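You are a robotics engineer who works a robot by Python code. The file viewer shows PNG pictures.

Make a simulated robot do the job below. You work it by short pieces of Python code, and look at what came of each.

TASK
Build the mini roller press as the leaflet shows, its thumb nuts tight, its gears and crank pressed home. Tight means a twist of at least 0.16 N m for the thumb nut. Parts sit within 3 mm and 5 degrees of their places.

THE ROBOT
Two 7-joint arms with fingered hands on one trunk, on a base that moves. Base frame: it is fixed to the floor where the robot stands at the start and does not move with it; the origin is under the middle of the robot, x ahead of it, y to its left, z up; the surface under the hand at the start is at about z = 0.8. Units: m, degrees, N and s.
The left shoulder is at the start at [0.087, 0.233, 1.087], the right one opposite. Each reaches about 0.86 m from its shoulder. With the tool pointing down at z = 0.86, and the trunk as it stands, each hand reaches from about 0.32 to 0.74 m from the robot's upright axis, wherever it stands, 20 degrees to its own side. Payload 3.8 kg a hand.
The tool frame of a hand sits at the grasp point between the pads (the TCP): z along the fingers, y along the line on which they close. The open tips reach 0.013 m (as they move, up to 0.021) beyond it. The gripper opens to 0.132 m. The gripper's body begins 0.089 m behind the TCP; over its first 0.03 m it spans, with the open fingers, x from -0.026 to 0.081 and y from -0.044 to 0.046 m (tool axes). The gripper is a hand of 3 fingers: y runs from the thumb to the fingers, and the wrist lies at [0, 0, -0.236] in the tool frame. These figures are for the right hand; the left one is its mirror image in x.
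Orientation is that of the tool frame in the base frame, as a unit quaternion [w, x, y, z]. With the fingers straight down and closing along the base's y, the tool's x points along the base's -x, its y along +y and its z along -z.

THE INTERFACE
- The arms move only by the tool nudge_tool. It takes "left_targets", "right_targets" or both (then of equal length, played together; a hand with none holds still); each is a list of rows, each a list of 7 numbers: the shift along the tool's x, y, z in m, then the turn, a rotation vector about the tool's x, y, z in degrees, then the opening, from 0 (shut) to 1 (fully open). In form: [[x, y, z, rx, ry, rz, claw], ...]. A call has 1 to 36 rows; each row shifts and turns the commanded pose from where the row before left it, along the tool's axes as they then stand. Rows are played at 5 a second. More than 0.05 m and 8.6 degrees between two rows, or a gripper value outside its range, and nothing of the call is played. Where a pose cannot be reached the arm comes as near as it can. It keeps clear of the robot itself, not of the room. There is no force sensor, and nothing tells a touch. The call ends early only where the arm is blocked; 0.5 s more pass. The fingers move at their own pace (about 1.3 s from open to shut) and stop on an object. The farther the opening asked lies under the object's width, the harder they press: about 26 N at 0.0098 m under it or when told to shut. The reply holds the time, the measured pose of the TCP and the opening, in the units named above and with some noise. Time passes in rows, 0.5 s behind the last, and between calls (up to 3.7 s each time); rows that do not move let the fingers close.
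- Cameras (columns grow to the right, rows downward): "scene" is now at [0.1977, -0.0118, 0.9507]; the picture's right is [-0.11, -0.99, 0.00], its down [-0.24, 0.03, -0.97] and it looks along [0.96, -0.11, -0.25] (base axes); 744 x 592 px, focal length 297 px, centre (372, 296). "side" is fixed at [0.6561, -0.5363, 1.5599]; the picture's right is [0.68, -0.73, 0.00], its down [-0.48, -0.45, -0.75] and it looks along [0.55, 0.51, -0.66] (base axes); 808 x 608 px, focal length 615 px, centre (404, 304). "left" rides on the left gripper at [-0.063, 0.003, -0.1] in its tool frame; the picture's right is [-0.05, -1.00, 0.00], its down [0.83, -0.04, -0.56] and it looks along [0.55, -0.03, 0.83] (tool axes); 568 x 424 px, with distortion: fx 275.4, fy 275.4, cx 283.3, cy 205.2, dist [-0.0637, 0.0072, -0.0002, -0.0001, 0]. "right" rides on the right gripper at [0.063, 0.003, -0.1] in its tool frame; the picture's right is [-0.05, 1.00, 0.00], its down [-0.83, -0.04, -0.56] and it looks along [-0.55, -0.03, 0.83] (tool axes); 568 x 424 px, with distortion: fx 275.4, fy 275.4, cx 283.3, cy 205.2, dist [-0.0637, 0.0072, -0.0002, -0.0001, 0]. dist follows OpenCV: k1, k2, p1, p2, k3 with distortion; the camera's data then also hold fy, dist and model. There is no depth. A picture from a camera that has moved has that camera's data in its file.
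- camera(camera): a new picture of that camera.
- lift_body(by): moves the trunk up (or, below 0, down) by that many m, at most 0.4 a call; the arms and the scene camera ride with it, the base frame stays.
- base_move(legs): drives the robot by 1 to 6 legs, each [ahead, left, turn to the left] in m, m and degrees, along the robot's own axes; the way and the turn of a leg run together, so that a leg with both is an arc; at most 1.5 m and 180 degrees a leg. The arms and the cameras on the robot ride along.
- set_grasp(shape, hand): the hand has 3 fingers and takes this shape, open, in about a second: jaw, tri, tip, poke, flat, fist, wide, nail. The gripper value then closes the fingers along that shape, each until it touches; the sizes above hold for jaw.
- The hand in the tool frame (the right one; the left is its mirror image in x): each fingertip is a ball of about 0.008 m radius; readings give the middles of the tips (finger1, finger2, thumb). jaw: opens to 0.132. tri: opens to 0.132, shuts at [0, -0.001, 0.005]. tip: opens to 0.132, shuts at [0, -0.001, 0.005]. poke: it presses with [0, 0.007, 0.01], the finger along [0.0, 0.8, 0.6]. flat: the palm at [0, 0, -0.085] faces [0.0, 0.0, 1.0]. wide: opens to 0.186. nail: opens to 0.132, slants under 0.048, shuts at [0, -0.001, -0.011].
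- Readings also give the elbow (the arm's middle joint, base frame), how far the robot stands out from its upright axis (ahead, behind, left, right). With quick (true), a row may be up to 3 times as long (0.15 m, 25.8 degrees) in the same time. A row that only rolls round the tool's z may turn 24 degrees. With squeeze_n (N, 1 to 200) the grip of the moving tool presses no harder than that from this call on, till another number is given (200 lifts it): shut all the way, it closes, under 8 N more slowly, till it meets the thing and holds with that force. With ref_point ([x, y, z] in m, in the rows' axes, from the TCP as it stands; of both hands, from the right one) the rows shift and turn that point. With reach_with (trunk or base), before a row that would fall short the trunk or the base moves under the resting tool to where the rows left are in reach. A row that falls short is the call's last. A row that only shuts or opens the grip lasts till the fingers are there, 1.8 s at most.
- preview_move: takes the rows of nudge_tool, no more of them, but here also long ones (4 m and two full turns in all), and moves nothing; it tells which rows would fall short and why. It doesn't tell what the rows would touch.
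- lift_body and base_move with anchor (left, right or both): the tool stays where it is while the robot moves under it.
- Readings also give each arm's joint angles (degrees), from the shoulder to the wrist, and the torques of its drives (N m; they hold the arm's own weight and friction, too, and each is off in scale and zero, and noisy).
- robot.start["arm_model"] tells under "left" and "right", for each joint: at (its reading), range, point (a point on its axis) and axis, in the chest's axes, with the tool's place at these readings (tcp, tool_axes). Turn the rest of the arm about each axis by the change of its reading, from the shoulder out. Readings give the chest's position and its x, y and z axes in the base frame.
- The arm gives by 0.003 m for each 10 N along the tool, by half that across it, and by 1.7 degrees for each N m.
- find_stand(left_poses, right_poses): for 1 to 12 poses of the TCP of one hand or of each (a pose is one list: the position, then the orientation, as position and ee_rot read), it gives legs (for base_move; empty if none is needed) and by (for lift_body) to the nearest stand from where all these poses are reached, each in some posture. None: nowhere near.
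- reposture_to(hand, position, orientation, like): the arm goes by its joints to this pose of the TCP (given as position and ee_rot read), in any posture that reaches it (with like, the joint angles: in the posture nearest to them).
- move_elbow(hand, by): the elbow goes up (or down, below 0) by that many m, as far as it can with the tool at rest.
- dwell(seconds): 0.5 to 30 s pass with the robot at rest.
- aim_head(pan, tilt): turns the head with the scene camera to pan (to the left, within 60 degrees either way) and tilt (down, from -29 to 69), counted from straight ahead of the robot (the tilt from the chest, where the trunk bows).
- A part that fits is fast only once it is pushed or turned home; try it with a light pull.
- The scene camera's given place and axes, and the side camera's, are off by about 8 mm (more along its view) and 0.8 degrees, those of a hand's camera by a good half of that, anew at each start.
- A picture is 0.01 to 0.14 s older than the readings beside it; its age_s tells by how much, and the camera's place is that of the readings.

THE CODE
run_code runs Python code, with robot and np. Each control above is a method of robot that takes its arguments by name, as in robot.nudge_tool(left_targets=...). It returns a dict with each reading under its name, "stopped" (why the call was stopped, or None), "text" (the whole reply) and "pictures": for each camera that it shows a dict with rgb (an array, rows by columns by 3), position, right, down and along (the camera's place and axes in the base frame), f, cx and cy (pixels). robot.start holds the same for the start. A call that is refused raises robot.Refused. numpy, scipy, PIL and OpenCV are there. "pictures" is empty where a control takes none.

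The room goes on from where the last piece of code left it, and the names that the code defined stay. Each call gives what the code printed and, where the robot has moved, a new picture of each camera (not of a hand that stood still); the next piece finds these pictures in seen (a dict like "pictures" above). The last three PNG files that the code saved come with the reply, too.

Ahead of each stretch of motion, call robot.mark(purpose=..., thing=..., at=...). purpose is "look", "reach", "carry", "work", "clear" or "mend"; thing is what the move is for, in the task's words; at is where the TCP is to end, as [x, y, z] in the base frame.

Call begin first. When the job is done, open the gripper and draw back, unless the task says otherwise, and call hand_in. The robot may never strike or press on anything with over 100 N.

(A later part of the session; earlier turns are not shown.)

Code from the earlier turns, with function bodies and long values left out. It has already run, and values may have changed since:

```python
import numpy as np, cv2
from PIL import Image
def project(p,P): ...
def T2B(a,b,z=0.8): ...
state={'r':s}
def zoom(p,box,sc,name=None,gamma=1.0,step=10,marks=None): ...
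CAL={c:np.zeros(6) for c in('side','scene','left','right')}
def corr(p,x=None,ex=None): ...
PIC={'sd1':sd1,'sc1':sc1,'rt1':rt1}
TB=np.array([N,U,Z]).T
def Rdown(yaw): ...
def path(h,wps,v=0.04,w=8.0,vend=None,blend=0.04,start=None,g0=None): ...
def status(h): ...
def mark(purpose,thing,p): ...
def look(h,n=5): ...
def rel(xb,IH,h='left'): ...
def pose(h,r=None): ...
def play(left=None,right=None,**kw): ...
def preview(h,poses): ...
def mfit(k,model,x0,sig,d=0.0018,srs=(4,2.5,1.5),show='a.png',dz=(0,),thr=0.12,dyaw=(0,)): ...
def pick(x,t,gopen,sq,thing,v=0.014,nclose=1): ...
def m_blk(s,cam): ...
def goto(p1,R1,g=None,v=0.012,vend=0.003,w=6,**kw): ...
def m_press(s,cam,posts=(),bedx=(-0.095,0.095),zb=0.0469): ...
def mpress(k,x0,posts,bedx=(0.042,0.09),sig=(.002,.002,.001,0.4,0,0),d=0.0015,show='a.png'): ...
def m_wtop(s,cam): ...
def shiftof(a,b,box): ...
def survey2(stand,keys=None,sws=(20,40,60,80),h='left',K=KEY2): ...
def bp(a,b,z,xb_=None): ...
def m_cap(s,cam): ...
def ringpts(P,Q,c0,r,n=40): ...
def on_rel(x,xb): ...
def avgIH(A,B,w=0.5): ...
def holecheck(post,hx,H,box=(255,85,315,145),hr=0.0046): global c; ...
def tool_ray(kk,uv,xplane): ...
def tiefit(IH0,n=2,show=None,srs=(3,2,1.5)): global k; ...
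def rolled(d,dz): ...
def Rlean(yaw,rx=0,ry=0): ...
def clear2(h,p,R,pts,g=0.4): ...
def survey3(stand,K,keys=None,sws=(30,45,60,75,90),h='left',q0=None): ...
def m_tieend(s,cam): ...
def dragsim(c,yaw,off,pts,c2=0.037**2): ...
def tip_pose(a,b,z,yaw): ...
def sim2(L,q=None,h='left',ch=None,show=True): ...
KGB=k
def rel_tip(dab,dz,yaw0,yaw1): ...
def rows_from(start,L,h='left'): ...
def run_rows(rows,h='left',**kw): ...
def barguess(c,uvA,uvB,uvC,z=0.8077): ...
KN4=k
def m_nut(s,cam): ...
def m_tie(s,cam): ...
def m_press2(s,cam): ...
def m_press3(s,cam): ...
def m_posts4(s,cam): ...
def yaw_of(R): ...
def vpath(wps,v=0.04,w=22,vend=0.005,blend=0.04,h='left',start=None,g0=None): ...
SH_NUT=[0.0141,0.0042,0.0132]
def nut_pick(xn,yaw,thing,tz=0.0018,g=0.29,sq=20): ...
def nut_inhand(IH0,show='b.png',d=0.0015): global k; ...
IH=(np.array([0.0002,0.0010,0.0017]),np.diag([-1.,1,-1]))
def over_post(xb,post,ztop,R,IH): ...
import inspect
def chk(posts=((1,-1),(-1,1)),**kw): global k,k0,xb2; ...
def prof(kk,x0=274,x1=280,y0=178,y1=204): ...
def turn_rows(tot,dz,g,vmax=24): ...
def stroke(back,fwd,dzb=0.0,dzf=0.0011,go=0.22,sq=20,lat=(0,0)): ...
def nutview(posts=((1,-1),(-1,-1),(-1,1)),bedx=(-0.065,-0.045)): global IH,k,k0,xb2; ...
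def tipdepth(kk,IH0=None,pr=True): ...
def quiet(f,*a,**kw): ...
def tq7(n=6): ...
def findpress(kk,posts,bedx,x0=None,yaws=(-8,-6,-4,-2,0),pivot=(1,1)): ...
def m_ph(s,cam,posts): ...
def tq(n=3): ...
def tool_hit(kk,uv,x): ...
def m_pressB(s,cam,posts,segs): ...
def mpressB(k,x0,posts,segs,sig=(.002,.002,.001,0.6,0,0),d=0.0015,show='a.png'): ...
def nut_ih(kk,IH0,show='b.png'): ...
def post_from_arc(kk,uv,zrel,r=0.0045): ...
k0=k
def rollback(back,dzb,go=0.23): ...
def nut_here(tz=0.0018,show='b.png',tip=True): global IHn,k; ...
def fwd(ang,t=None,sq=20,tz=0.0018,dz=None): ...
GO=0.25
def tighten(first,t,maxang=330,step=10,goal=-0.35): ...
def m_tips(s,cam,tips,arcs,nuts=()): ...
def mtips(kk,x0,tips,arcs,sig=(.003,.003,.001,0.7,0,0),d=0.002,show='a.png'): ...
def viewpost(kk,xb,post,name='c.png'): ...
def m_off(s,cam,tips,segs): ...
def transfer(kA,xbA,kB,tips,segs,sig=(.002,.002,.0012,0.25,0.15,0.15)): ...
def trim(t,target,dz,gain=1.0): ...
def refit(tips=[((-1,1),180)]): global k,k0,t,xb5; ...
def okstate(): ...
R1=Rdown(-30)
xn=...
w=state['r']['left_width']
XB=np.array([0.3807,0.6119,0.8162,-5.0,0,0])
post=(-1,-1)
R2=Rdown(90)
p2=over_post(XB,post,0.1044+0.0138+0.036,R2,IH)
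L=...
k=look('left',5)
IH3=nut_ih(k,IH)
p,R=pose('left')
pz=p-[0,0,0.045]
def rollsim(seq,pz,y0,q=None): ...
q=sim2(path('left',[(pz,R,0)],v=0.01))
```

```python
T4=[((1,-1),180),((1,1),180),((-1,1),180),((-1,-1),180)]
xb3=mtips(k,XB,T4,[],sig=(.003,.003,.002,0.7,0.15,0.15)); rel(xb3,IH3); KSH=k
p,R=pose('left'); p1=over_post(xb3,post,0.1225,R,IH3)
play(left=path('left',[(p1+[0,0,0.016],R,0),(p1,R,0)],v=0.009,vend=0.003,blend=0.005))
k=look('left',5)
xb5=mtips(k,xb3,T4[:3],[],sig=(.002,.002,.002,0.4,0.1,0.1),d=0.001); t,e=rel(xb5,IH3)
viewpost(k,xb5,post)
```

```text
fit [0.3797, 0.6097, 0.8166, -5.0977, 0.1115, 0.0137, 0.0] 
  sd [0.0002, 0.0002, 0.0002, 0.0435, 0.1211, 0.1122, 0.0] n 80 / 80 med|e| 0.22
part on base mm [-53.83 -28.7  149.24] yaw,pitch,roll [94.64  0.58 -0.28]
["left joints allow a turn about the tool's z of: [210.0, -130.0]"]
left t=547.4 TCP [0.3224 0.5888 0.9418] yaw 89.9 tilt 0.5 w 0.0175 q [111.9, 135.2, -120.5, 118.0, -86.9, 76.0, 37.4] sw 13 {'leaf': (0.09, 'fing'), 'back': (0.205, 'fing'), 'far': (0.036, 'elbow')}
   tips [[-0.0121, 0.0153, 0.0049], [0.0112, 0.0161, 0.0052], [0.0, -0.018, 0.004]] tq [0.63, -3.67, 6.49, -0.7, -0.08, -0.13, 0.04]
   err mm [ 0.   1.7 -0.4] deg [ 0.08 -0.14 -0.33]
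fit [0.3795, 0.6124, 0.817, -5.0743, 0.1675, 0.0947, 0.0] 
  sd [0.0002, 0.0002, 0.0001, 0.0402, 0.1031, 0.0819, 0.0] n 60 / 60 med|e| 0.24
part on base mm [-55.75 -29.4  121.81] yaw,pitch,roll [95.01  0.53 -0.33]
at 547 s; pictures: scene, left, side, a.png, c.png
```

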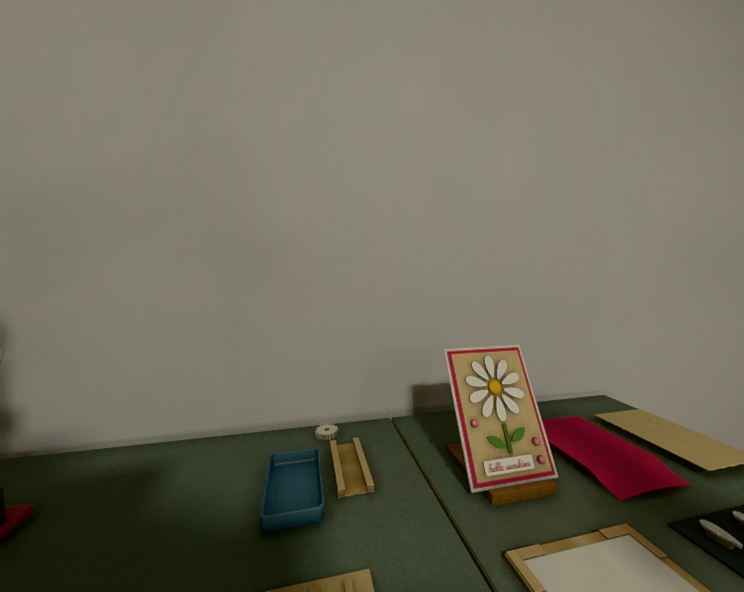

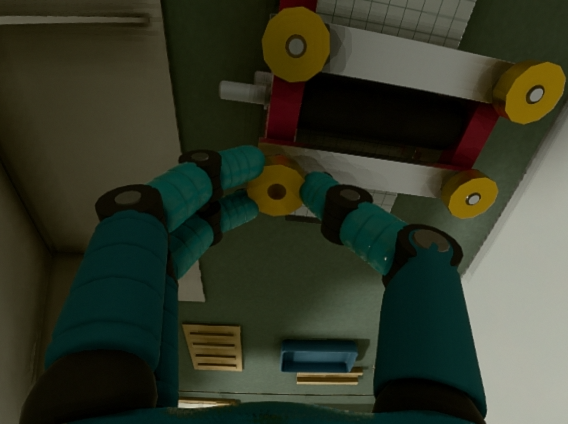

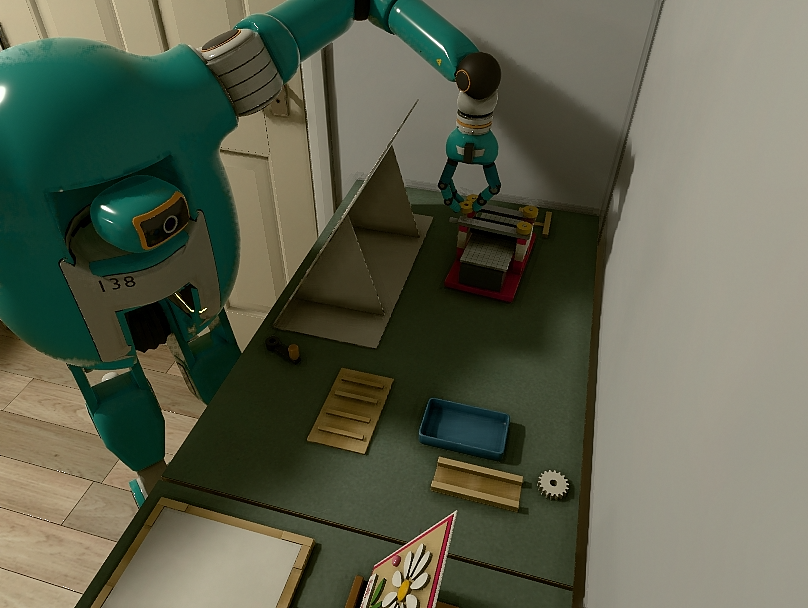

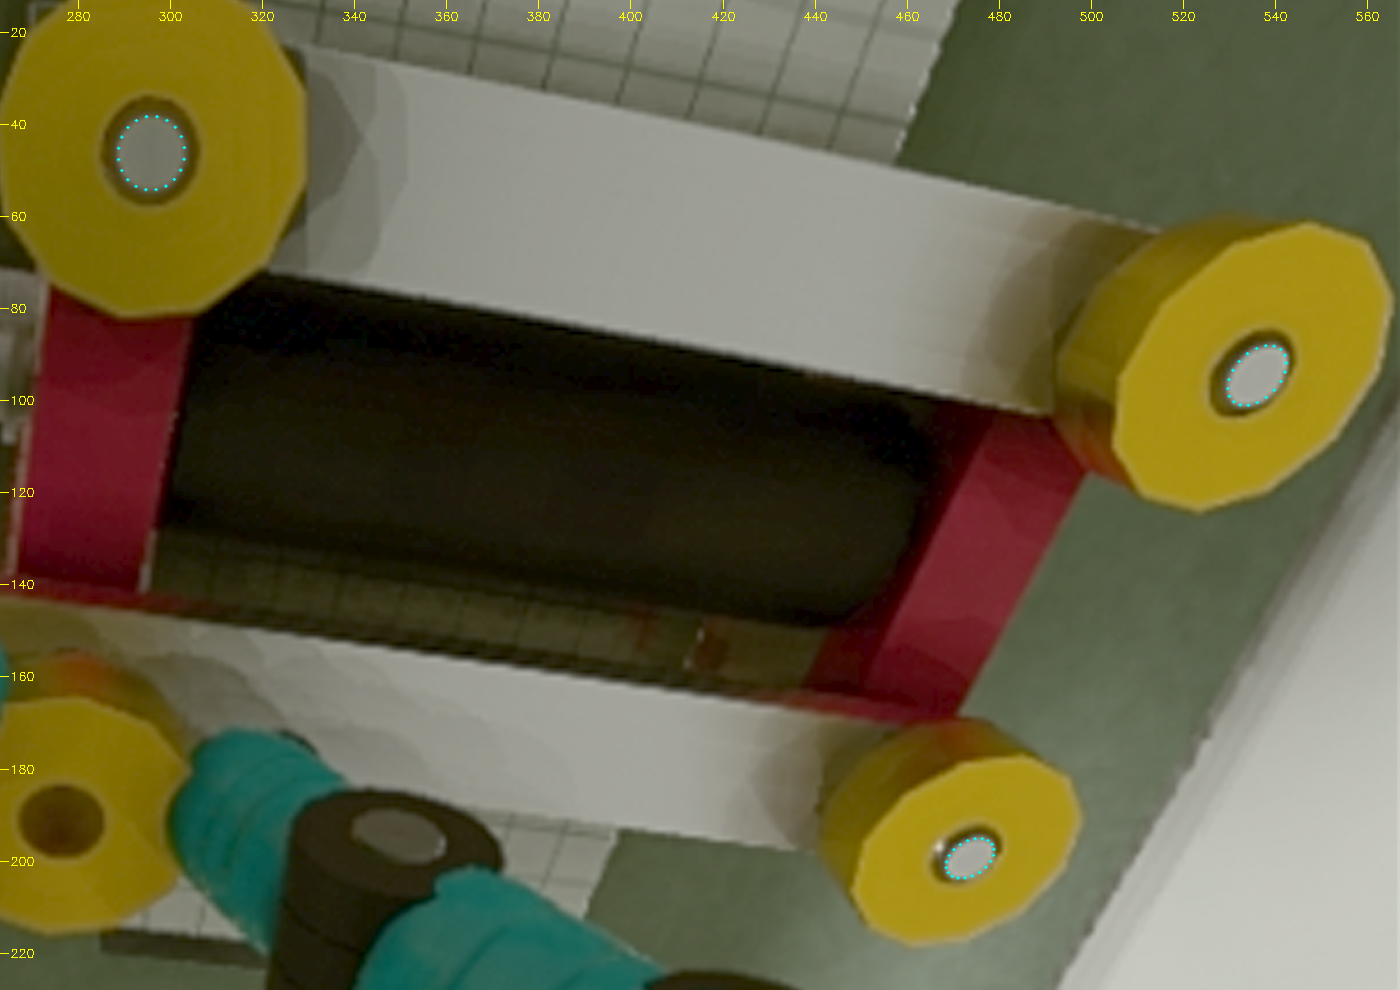

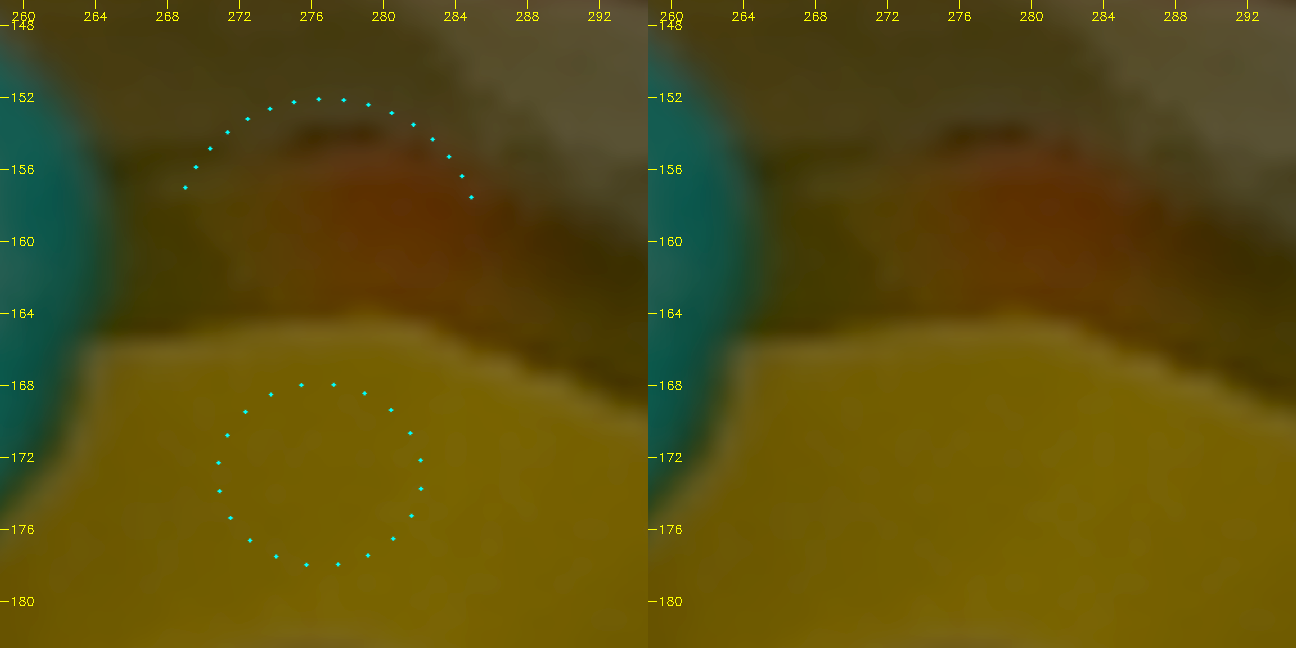

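```python
def refit3():
    global k,k0,xb5,t
    k0=k; k=look('left',5)
    xb5=quiet(mtips,k,xb5,T4[:3],[],sig=(.002,.002,.002,0.4,0.1,0.1),d=0.001,show=None); t,e=rel(xb5,IH3)
    sh=shiftof(PIC[k0],PIC[k],(255,170,297,212)); print('nut shift',sh)
    Image.fromarray(np.hstack([zoom(PIC[kk],(236,140,316,226),6,None,gamma=0.5,step=10) for kk in (k0,k)])).save('c.png'); return sh[1]
run_rows([trim(t,(-0.056,-0.029),-0.0012,0.6)+[0,0,0,0]]+[[0,0,d,0,0,0,0] for d in (0.0012,0.001,0.001,0.001,0.0012)])
sh=refit3()
if t[2]<0.1163 and abs(sh[1])<0.8:
    dz=t[2]-0.1078
    run_rows([[0,0,dz*f,0,0,0,0] for f in (0.2,0.3,0.3,0.2)]); sh=refit3()
    if t[2]<0.1105:
        mark('work','thumb nut',pose('left')[0])
        run_rows(turn_rows(196,0.0006,0),ref_point=[0.001,0.0007,0.0]); turned=196
        nut_here(show=None)
        rollback(320,-0.0003,GO); t,h=nut_here()
```

```text
stopped None
left t=548.8 TCP [0.3227 0.5895 0.9336] yaw 89.9 tilt 0.5 w 0.0175 q [107.0, 133.6, -119.1, 118.0, -85.9, 72.4, 37.5] sw 17 {'leaf': (0.091, 'hand'), 'back': (0.205, 'fing'), 'far': (0.038, 'elbow')}
   tips [[-0.0121, 0.0153, 0.0049], [0.0112, 0.0161, 0.0052], [0.0, -0.018, 0.004]] tq [1.12, -1.99, 6.4, -1.12, -0.13, -0.2, 0.0]
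part on base mm [-55.71 -29.37 115.28] yaw,pitch,roll [95.01  0.5  -0.39]
nut shift (0.997, array([-0.047,  0.002]))
stopped None
left t=549.9 TCP [0.3203 0.5894 0.9276] yaw 89.9 tilt 0.4 w 0.0176 q [106.6, 133.0, -120.3, 117.9, -86.2, 70.8, 37.6] sw 18 {'leaf': (0.089, 'hand'), 'back': (0.207, 'fing'), 'far': (0.039, 'elbow')}
   tips [[-0.0121, 0.0153, 0.0049], [0.0118, 0.0157, 0.0048], [0.0, -0.018, 0.004]] tq [1.31, -2.11, 7.31, -1.61, -0.15, -0.07, -0.02]
part on base mm [-55.98 -29.46 107.71] yaw,pitch,roll [95.06  0.48 -0.33]
nut shift (0.994, array([ 0.001, -0.185]))
stopped None
left t=552.5 TCP [0.3197 0.5868 0.9264] yaw -106.2 tilt 0.3 w 0.0176 q [108.3, 133.6, -121.3, 118.4, -87.0, 71.7, -158.0] sw 17 {'leaf': (0.089, 'hand'), 'back': (0.209, 'fing'), 'far': (0.038, 'elbow')}
   tips [[-0.0113, 0.0136, 0.0046], [0.0118, 0.0157, 0.0048], [0.0, -0.018, 0.004]] tq [1.51, -3.32, 7.42, -1.49, -0.17, -0.76, -0.03]
t=552.5 nut in tool [0.4 0.5 1.6] nutyaw 25.5 tip -1.26 q [108.3, 133.6, -121.3, 118.4, -87.0, 71.7, -158.0] tq [1.51, -3.32, 7.42, -1.49, -0.17, -0.76, -0.03] tips y [0.0136, 0.0157, -0.018] yaw -106
t=557.0 nut in tool [ 0.  -0.3  2.7] nutyaw 24.2 tip -1.25 q [104.9, 133.0, -119.2, 118.5, -86.1, 69.9, 162.0] tq [0.73, -2.32, 6.03, -1.34, 0.04, -0.16, -0.05] tips y [0.0241, 0.0243, -0.0265] yaw -146
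at 557 s; pictures: scene, left, side, c.png, b.png
```

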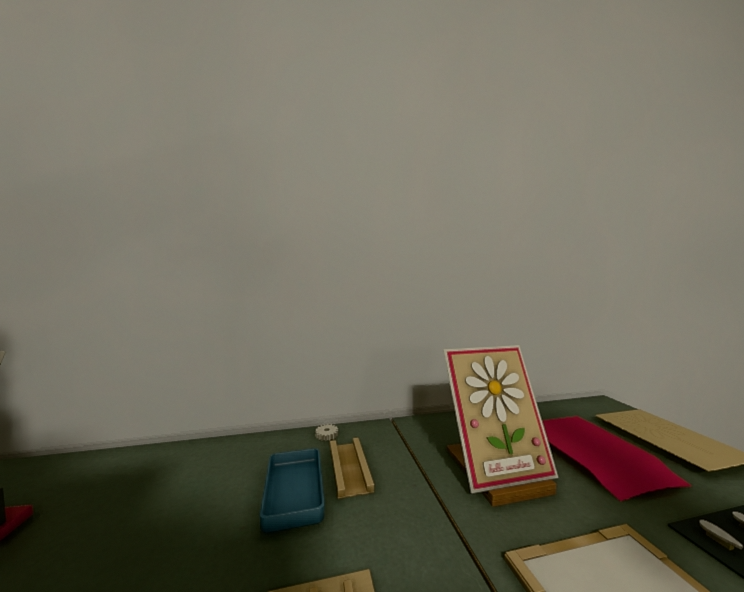

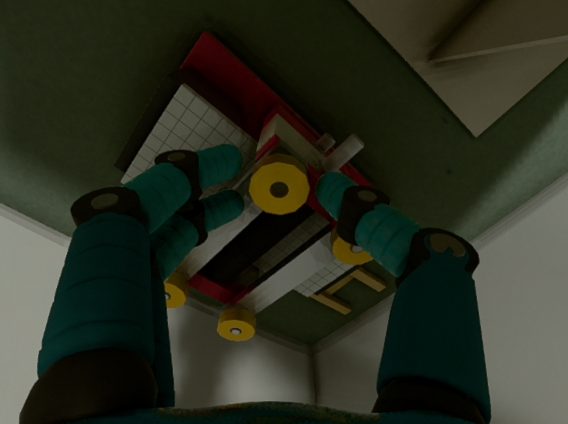

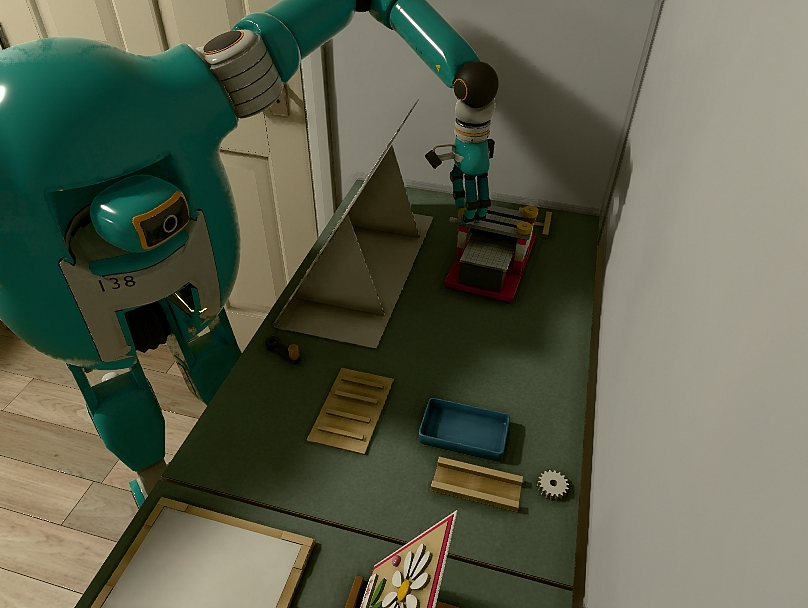

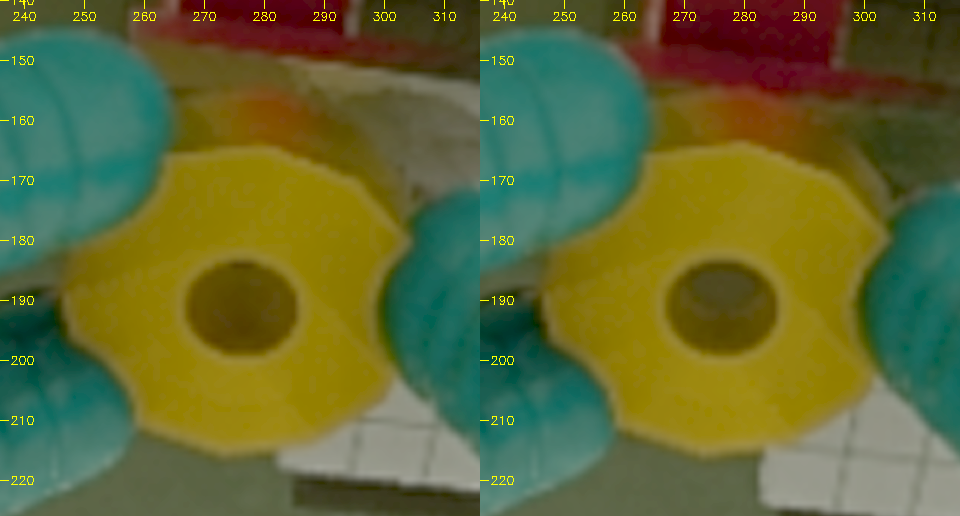

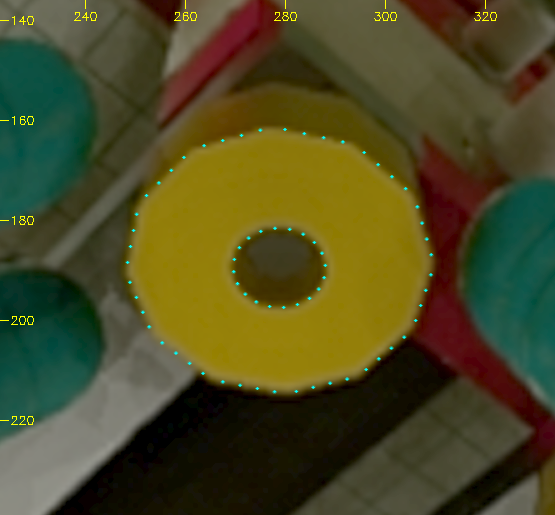

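```python
for i in range(3):
    fwd(326,t); turned+=326; t,h=nut_here(show=None)
    if not okstate(): print('STOP'); break
    rollback(326,-0.0002,GO); t,h=nut_here()
print(turned)
```

```text
t=561.5 nut in tool [-0.2  1.2  0.3] nutyaw 0.3 tip -2.29 q [105.4, 132.8, -120.1, 118.3, -86.3, 69.9, -164.2] tq [1.7, -2.29, 7.63, -1.61, -0.36, -0.65, 0.02] tips y [0.016, 0.0157, -0.0172] yaw -112
t=565.9 nut in tool [0.6 0.2 0.7] nutyaw 0.4 tip -2.11 q [96.6, 131.3, -114.4, 118.5, -83.4, 65.7, 161.3] tq [1.39, 0.66, 5.89, -1.56, 0.11, -0.15, -0.04] tips y [0.0231, 0.0238, -0.0268] yaw -146
t=570.4 nut in tool [0.4 1.8 1.4] nutyaw 8.4 tip -1.31 q [103.9, 132.8, -119.0, 118.5, -85.8, 69.2, -164.3] tq [0.54, -1.71, 6.37, -2.08, -0.29, 0.1, 0.01] tips y [0.0167, 0.0169, -0.0172] yaw -112
t=575.0 nut in tool [-0.   1.4  1.9] nutyaw 8.5 tip -1.19 q [96.6, 131.4, -114.3, 118.5, -83.5, 66.0, 161.4] tq [0.91, -0.27, 6.13, -1.66, 0.09, -0.08, 0.04] tips y [0.0249, 0.0241, -0.0253] yaw -146
t=579.7 nut in tool [-0.7  1.5  1. ] nutyaw 18.4 tip -0.21 q [103.9, 132.5, -119.3, 118.2, -85.6, 69.0, -164.6] tq [1.74, -2.17, 7.73, -1.88, -0.21, -0.64, 0.03] tips y [0.0179, 0.0163, -0.0172] yaw -112
t=584.2 nut in tool [-0.1  0.4  1.7] nutyaw 18.1 tip -0.19 q [97.4, 131.6, -114.9, 118.4, -83.6, 65.9, 161.3] tq [0.82, 0.41, 6.22, -1.1, -0.06, -0.16, 0.04] tips y [0.0241, 0.024, -0.0259] yaw -146
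1174
at 584 s; pictures: scene, left, side, b.png
```

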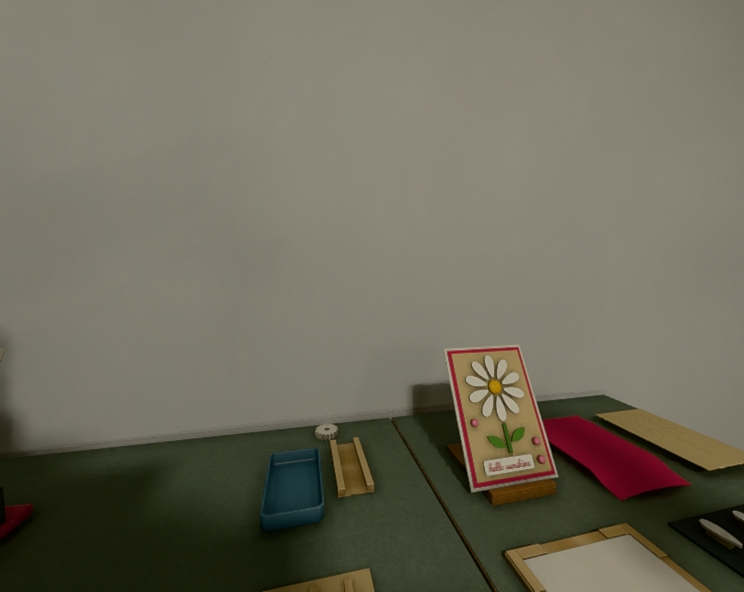

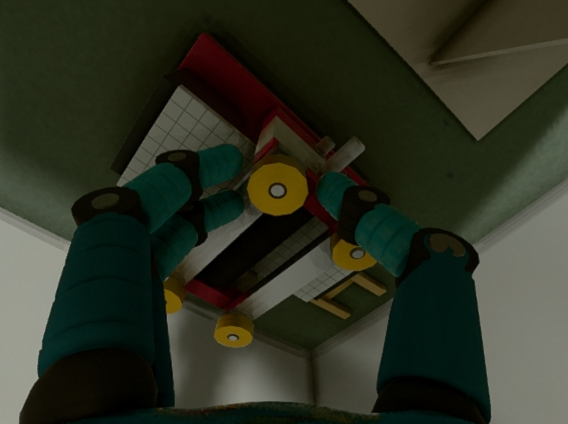

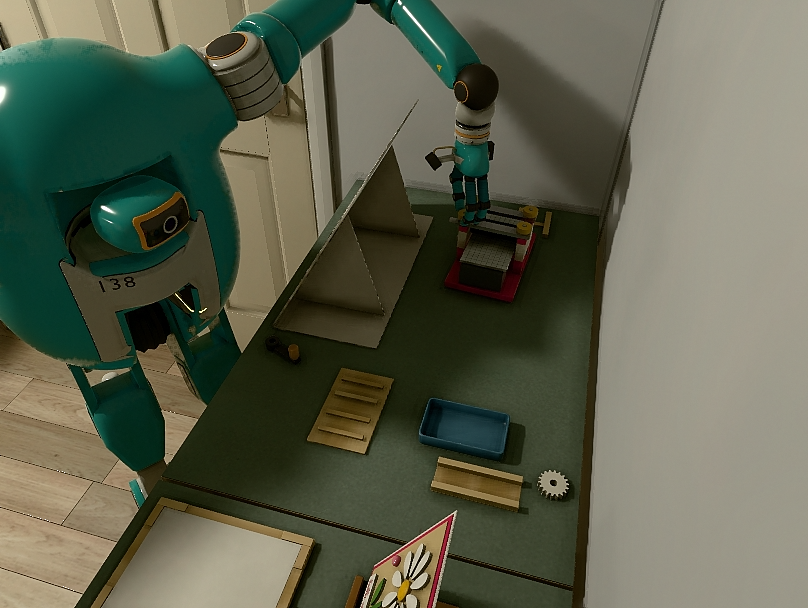

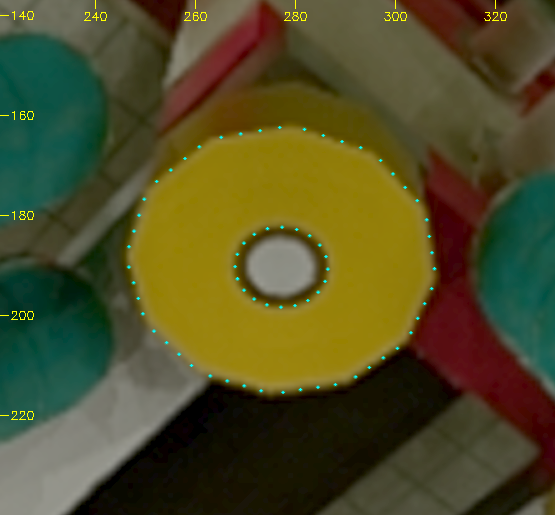

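```python
tot=tighten(236,t,maxang=326,goal=-0.34)
t,h=nut_here()
```

```text
long at load
[(236, 0.0), (246, -0.06), (256, -0.14), (262, -0.2), (265.5, -0.2), (269.0, -0.09), (279.0, -0.17), (285.0, -0.23), (288.5, -0.27), (292.0, -0.24), (295.5, -0.27), (299.0, -0.33)]
[[-0.0113, 0.0165, 0.0048], [0.0124, 0.0131, 0.0041], [0.0, -0.0166, 0.0028]]
t=594.5 nut in tool [-2.   1.   1.4] nutyaw 13.3 tip 0.73 q [104.5, 132.2, -120.5, 117.9, -86.0, 68.7, -140.5] tq [2.7, -3.3, 8.43, -0.35, 0.41, -0.9, -0.33] tips y [0.0165, 0.0131, -0.0166] yaw -88
at 594 s; pictures: scene, left, side, b.png
```

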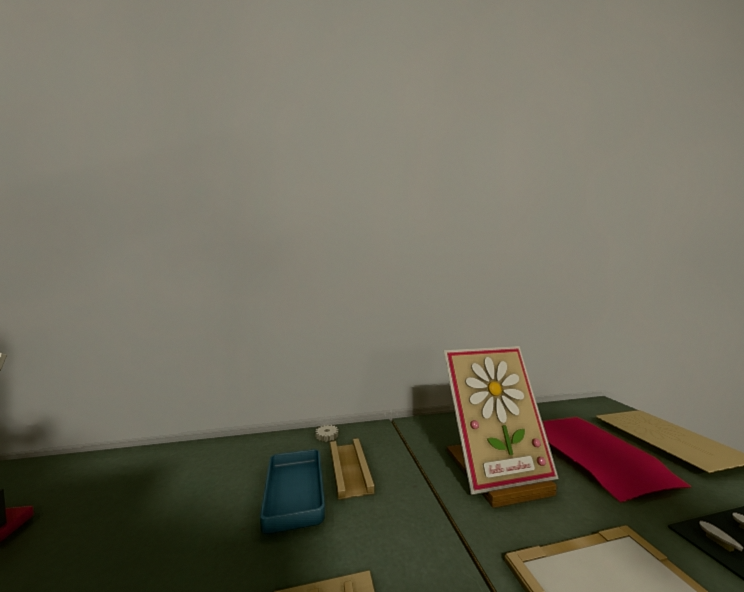

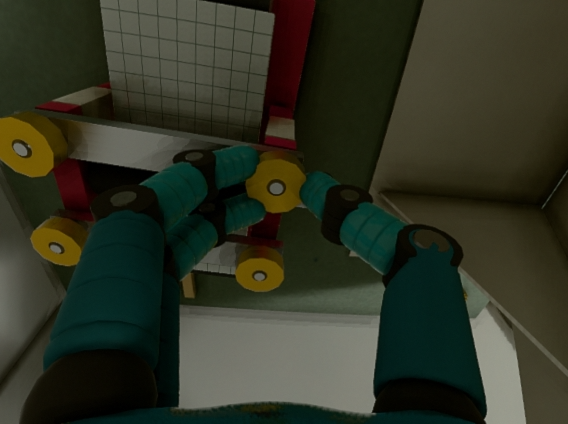

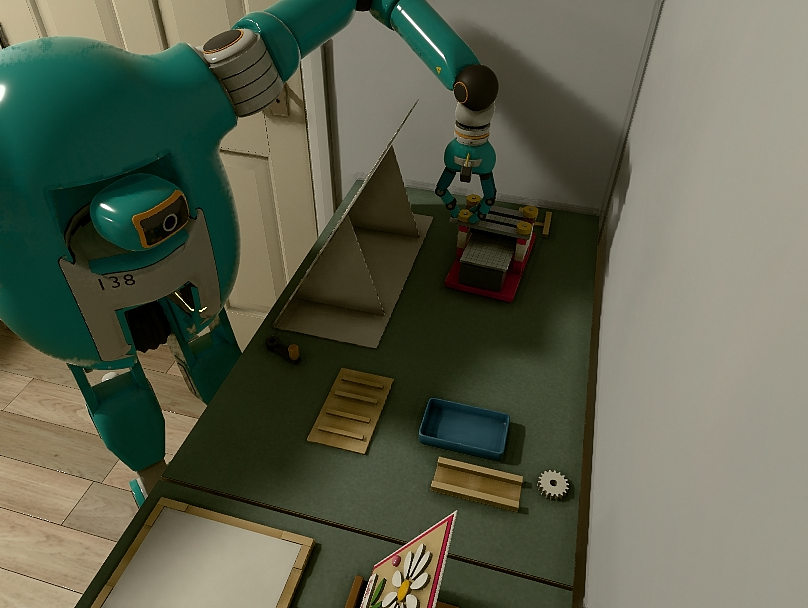

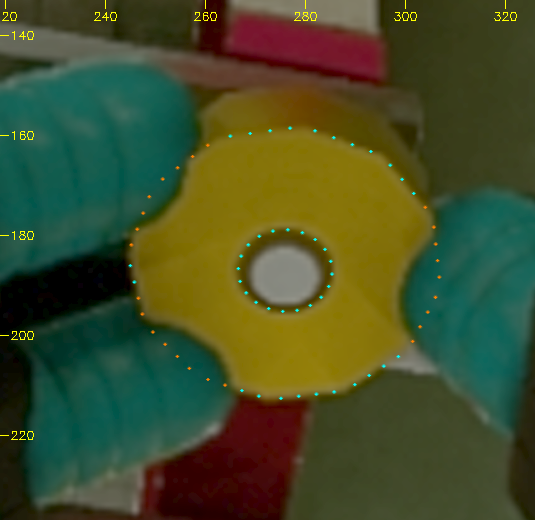

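```python
print(list(PIC.keys())[:70]); print({k_:np.round(v,4).tolist() for k_,v in CAL.items()})
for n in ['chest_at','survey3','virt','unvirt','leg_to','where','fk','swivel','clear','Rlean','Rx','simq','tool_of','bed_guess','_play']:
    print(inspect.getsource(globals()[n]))
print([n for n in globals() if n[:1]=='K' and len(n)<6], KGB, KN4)
status('right'); print(state['r']['trunk travel left (down, up)'],state['r']['chest position'],state['r']['chest axes'])
```

```text
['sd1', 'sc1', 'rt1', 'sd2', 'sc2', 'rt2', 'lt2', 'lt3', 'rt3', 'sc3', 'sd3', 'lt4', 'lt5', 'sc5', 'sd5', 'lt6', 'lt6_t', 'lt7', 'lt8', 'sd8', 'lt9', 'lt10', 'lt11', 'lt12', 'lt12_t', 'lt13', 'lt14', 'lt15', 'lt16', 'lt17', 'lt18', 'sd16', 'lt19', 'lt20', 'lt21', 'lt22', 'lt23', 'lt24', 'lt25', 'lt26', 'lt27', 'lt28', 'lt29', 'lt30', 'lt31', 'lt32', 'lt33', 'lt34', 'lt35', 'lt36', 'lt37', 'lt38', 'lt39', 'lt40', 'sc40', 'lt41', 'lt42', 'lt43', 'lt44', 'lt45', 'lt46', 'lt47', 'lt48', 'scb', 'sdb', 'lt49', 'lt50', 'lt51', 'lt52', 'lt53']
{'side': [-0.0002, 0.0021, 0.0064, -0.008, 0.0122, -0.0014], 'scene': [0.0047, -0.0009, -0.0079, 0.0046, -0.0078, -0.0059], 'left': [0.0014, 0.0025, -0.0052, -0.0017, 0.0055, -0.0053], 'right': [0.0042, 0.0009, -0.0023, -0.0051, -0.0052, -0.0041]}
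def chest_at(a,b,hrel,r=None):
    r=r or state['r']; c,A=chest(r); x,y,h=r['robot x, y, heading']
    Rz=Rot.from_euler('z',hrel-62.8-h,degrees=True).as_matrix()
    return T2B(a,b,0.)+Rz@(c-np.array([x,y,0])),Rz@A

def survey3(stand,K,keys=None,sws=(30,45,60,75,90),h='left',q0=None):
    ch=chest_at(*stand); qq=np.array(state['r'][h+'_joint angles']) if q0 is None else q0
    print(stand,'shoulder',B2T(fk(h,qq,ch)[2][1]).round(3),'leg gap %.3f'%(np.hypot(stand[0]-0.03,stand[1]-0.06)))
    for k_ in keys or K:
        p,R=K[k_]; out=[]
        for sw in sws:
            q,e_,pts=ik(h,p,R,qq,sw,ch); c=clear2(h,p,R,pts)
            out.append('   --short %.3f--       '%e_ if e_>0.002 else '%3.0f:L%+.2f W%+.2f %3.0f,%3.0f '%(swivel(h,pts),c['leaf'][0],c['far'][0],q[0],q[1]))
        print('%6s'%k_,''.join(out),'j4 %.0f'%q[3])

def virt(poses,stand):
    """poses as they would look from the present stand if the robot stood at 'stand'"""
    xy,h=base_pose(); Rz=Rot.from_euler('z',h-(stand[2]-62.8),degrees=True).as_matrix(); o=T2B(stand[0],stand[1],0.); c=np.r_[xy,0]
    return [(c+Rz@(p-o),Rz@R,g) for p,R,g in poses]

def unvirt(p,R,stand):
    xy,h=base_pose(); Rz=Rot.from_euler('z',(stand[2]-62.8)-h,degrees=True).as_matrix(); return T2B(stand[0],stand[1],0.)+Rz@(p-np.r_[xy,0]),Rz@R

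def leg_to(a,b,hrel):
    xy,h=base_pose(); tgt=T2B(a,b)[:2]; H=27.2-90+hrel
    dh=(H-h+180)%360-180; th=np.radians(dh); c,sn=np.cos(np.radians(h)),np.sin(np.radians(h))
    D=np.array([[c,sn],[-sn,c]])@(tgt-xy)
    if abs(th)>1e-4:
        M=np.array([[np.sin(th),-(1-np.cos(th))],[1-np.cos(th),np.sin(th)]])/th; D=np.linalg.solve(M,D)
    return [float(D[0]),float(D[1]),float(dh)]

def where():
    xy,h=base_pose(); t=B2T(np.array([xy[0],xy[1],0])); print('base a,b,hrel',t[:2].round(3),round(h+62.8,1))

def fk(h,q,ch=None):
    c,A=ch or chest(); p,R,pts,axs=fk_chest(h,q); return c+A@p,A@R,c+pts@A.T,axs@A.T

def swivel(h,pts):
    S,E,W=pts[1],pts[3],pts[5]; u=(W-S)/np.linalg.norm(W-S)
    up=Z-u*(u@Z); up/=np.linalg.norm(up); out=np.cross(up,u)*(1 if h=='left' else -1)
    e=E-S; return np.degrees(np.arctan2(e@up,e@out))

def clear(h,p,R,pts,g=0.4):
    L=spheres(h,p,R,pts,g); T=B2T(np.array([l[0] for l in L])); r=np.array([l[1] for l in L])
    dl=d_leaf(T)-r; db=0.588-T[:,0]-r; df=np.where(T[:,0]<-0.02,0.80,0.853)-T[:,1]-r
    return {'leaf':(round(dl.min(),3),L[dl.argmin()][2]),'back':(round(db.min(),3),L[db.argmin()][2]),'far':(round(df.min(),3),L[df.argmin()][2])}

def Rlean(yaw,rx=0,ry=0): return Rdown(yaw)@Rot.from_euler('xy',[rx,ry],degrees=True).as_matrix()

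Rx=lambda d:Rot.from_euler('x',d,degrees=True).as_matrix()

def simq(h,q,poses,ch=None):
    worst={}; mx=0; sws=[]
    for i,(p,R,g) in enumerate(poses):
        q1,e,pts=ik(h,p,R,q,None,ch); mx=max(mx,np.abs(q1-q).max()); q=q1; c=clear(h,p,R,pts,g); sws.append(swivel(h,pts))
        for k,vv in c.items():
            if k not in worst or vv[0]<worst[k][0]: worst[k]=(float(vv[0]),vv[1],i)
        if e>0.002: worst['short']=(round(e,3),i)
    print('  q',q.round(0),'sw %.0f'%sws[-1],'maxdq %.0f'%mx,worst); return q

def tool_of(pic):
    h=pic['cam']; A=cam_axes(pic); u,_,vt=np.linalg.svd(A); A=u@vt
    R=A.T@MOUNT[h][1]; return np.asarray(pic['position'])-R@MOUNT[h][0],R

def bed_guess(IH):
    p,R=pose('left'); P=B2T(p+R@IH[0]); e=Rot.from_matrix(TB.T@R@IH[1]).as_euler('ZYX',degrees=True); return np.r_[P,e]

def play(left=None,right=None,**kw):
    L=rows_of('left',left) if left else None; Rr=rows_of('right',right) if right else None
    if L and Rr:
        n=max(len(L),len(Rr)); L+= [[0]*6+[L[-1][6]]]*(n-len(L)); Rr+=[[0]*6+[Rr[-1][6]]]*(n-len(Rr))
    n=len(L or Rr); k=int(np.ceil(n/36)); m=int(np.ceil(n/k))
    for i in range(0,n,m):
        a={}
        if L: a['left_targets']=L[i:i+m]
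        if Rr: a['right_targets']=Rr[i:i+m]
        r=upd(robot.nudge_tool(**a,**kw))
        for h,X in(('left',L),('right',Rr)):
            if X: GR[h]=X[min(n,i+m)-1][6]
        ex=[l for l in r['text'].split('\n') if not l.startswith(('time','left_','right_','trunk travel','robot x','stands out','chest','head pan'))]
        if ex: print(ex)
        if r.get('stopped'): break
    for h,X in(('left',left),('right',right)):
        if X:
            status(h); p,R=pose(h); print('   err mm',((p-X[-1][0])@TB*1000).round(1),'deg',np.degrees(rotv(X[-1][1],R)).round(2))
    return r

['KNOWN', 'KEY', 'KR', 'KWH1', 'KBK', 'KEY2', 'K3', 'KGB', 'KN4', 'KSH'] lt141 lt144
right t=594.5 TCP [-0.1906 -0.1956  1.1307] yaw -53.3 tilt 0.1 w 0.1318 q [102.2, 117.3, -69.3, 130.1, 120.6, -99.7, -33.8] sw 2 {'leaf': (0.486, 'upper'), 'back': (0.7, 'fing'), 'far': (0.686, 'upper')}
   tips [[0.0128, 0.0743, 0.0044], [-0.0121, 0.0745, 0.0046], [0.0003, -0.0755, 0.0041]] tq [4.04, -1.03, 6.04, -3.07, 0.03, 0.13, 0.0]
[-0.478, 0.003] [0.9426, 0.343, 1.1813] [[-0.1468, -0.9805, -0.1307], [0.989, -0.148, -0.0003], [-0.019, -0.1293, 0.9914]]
at 594 s; pictures: none, as the robot has not moved
```

```python
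def sheet(keys,name,cols=4,w=350):
    ims=[]
    for kk in keys:
        im=PIC[kk]['rgb']; im=(255*(im/255.)**0.7).astype(np.uint8); im=cv2.resize(im,(w,int(w*0.76)),interpolation=cv2.INTER_AREA); cv2.putText(im,kk,(5,20),0,0.7,(255,255,0),2); ims.append(im)
    while len(ims)%cols: ims.append(np.zeros_like(ims[0]))
    Image.fromarray(np.vstack([np.hstack(ims[i:i+cols]) for i in range(0,len(ims),cols)])).save(name)
sheet(['sd1','sc1','rt1','sd2','sc2','rt2','lt2','lt3','rt3','sc3','sd3','lt4'],'a.png')
print([k_ for k_ in PIC if not k_.startswith('lt')])
zoom(PIC[KGB],(0,0,568,424),2,'b.png',gamma=0.7,step=20)
```

```text
['sd1', 'sc1', 'rt1', 'sd2', 'sc2', 'rt2', 'rt3', 'sc3', 'sd3', 'sc5', 'sd5', 'sd8', 'sd16', 'sc40', 'scb', 'sdb', 'scn', 'sdw', 'scw', 'sd9']
at 594 s; pictures: a.png, b.png
```

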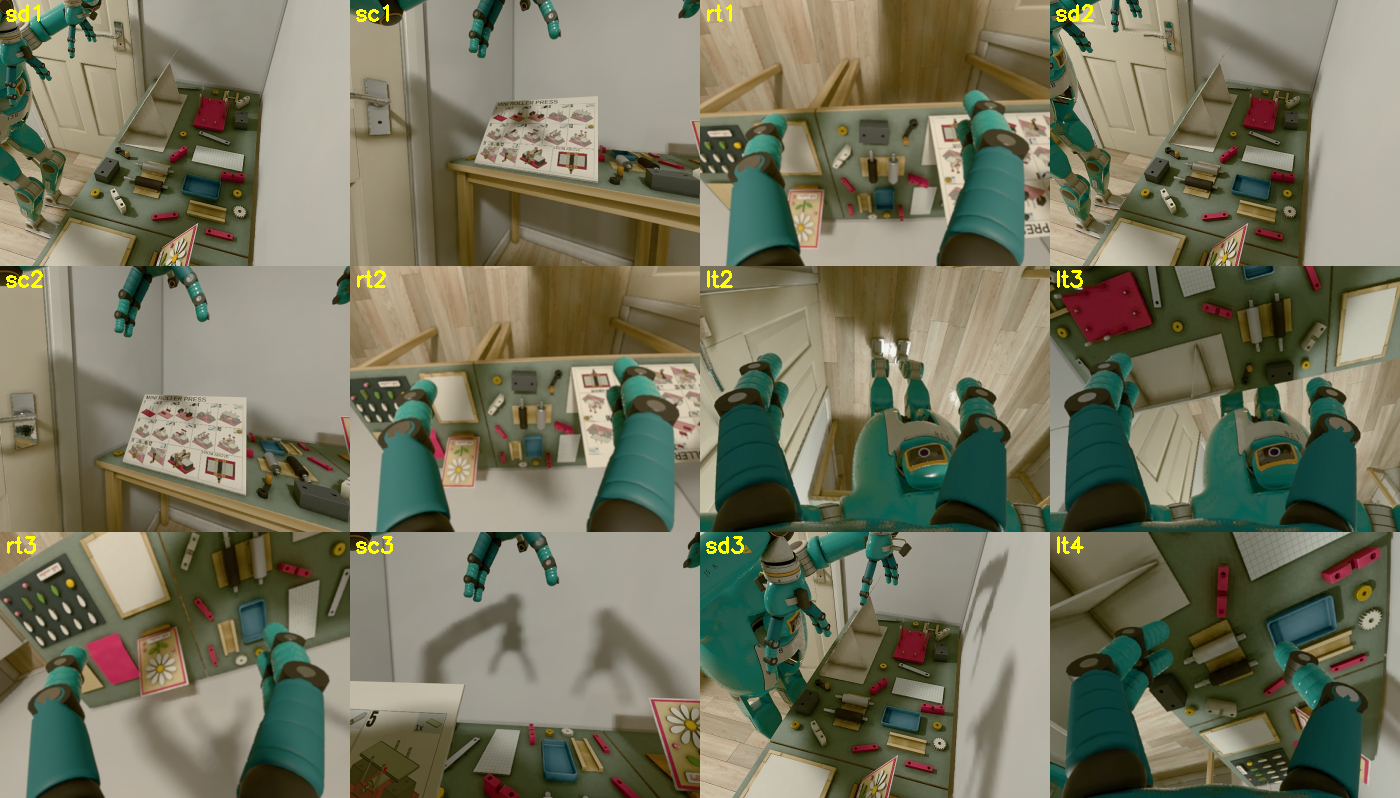

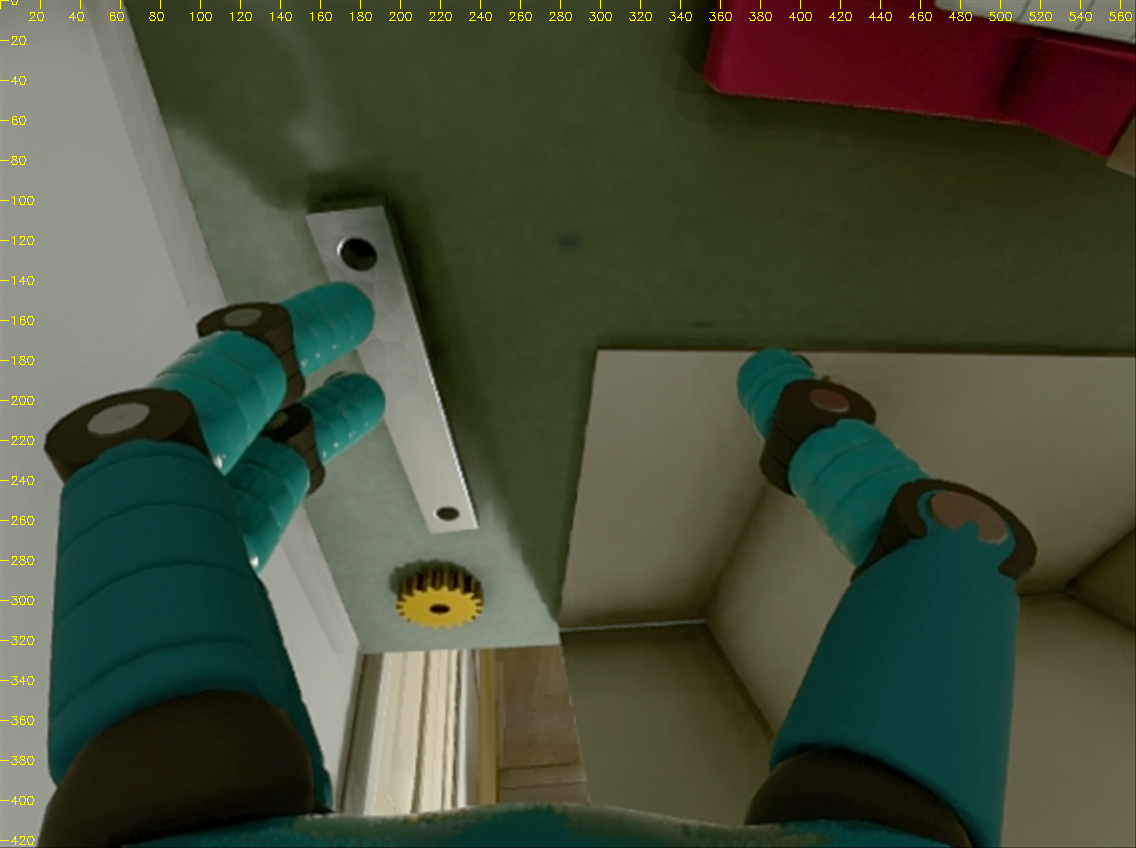

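```python
sheet(['sc5','sc40','scb','scn','scw','sdw','sdb','sd9'],'a.png')
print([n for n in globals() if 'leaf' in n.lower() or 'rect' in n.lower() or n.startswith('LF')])
import os; print(sorted(os.listdir('.'))[:60])
```

```text
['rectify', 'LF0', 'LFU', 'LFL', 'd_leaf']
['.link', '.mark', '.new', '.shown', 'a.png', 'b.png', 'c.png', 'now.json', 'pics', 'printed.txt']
at 594 s; pictures: a.png
```

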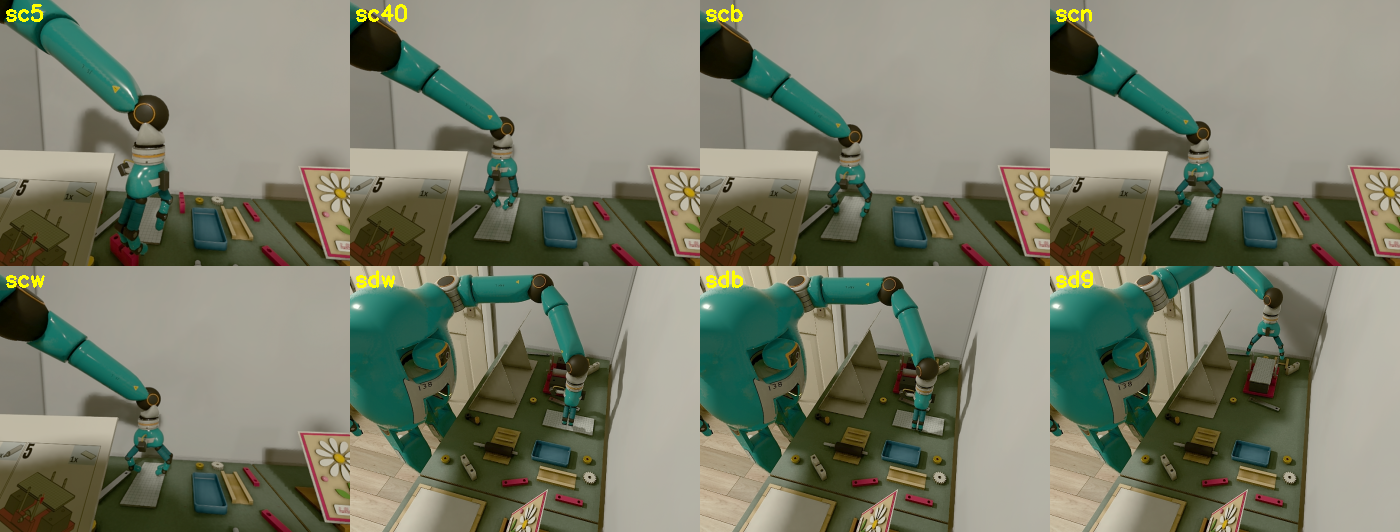

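```python
zoom(PIC['sc2'],(262,385,530,515),5.2,'a.png',gamma=0.8,step=0)
best=[]
Pc=T2B(0.075,0.265,0.815)
for kk,p_ in PIC.items():
    if not isinstance(p_,dict) or 'cam' not in p_ or p_['cam'] not in('left','right'): continue
    c=corr(p_); d=Pc-c['position']; z=d@c['along']
    if z>0.03:
        u=project(c,Pc)
        if 20<u[0]<548 and 20<u[1]<400 and z/np.linalg.norm(d)>0.6: best.append((round(np.linalg.norm(d),3),kk,u.round()))
best.sort(key=lambda x:x[0]); print(best[:14])
ims=[]
for d,kk,u in best[:12]:
    s=0.07*275/d; o=zoom(PIC[kk],(u[0]-s,u[1]-s,u[0]+s,u[1]+s),340/(2*s),None,gamma=0.6,step=0); o=cv2.resize(o,(340,340)); cv2.putText(o,kk,(5,20),0,0.7,(255,255,0),2); ims.append(o)
Image.fromarray(np.vstack([np.hstack(ims[i:i+4]) for i in (0,4,8)])).save('b.png')
```

```text
[(np.float64(0.273), 'lt97', array([124., 347.])), (np.float64(0.294), 'lt201', array([ 76., 237.])), (np.float64(0.296), 'lt96', array([147., 298.])), (np.float64(0.318), 'lt5', array([ 91., 284.])), (np.float64(0.333), 'lt6', array([115., 381.])), (np.float64(0.333), 'lt6_t', array([115., 381.])), (np.float64(0.333), 'lt7', array([115., 380.])), (np.float64(0.363), 'lt168', array([449., 314.])), (np.float64(0.414), 'lt4', array([151., 201.])), (np.float64(0.448), 'lt123', array([471., 382.])), (np.float64(0.493), 'lt110', array([298., 325.])), (np.float64(0.498), 'rt1', array([341., 207.])), (np.float64(0.506), 'lt94', array([ 84., 374.])), (np.float64(0.506), 'lt95', array([ 84., 374.]))]
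at 594 s; pictures: a.png, b.png
```

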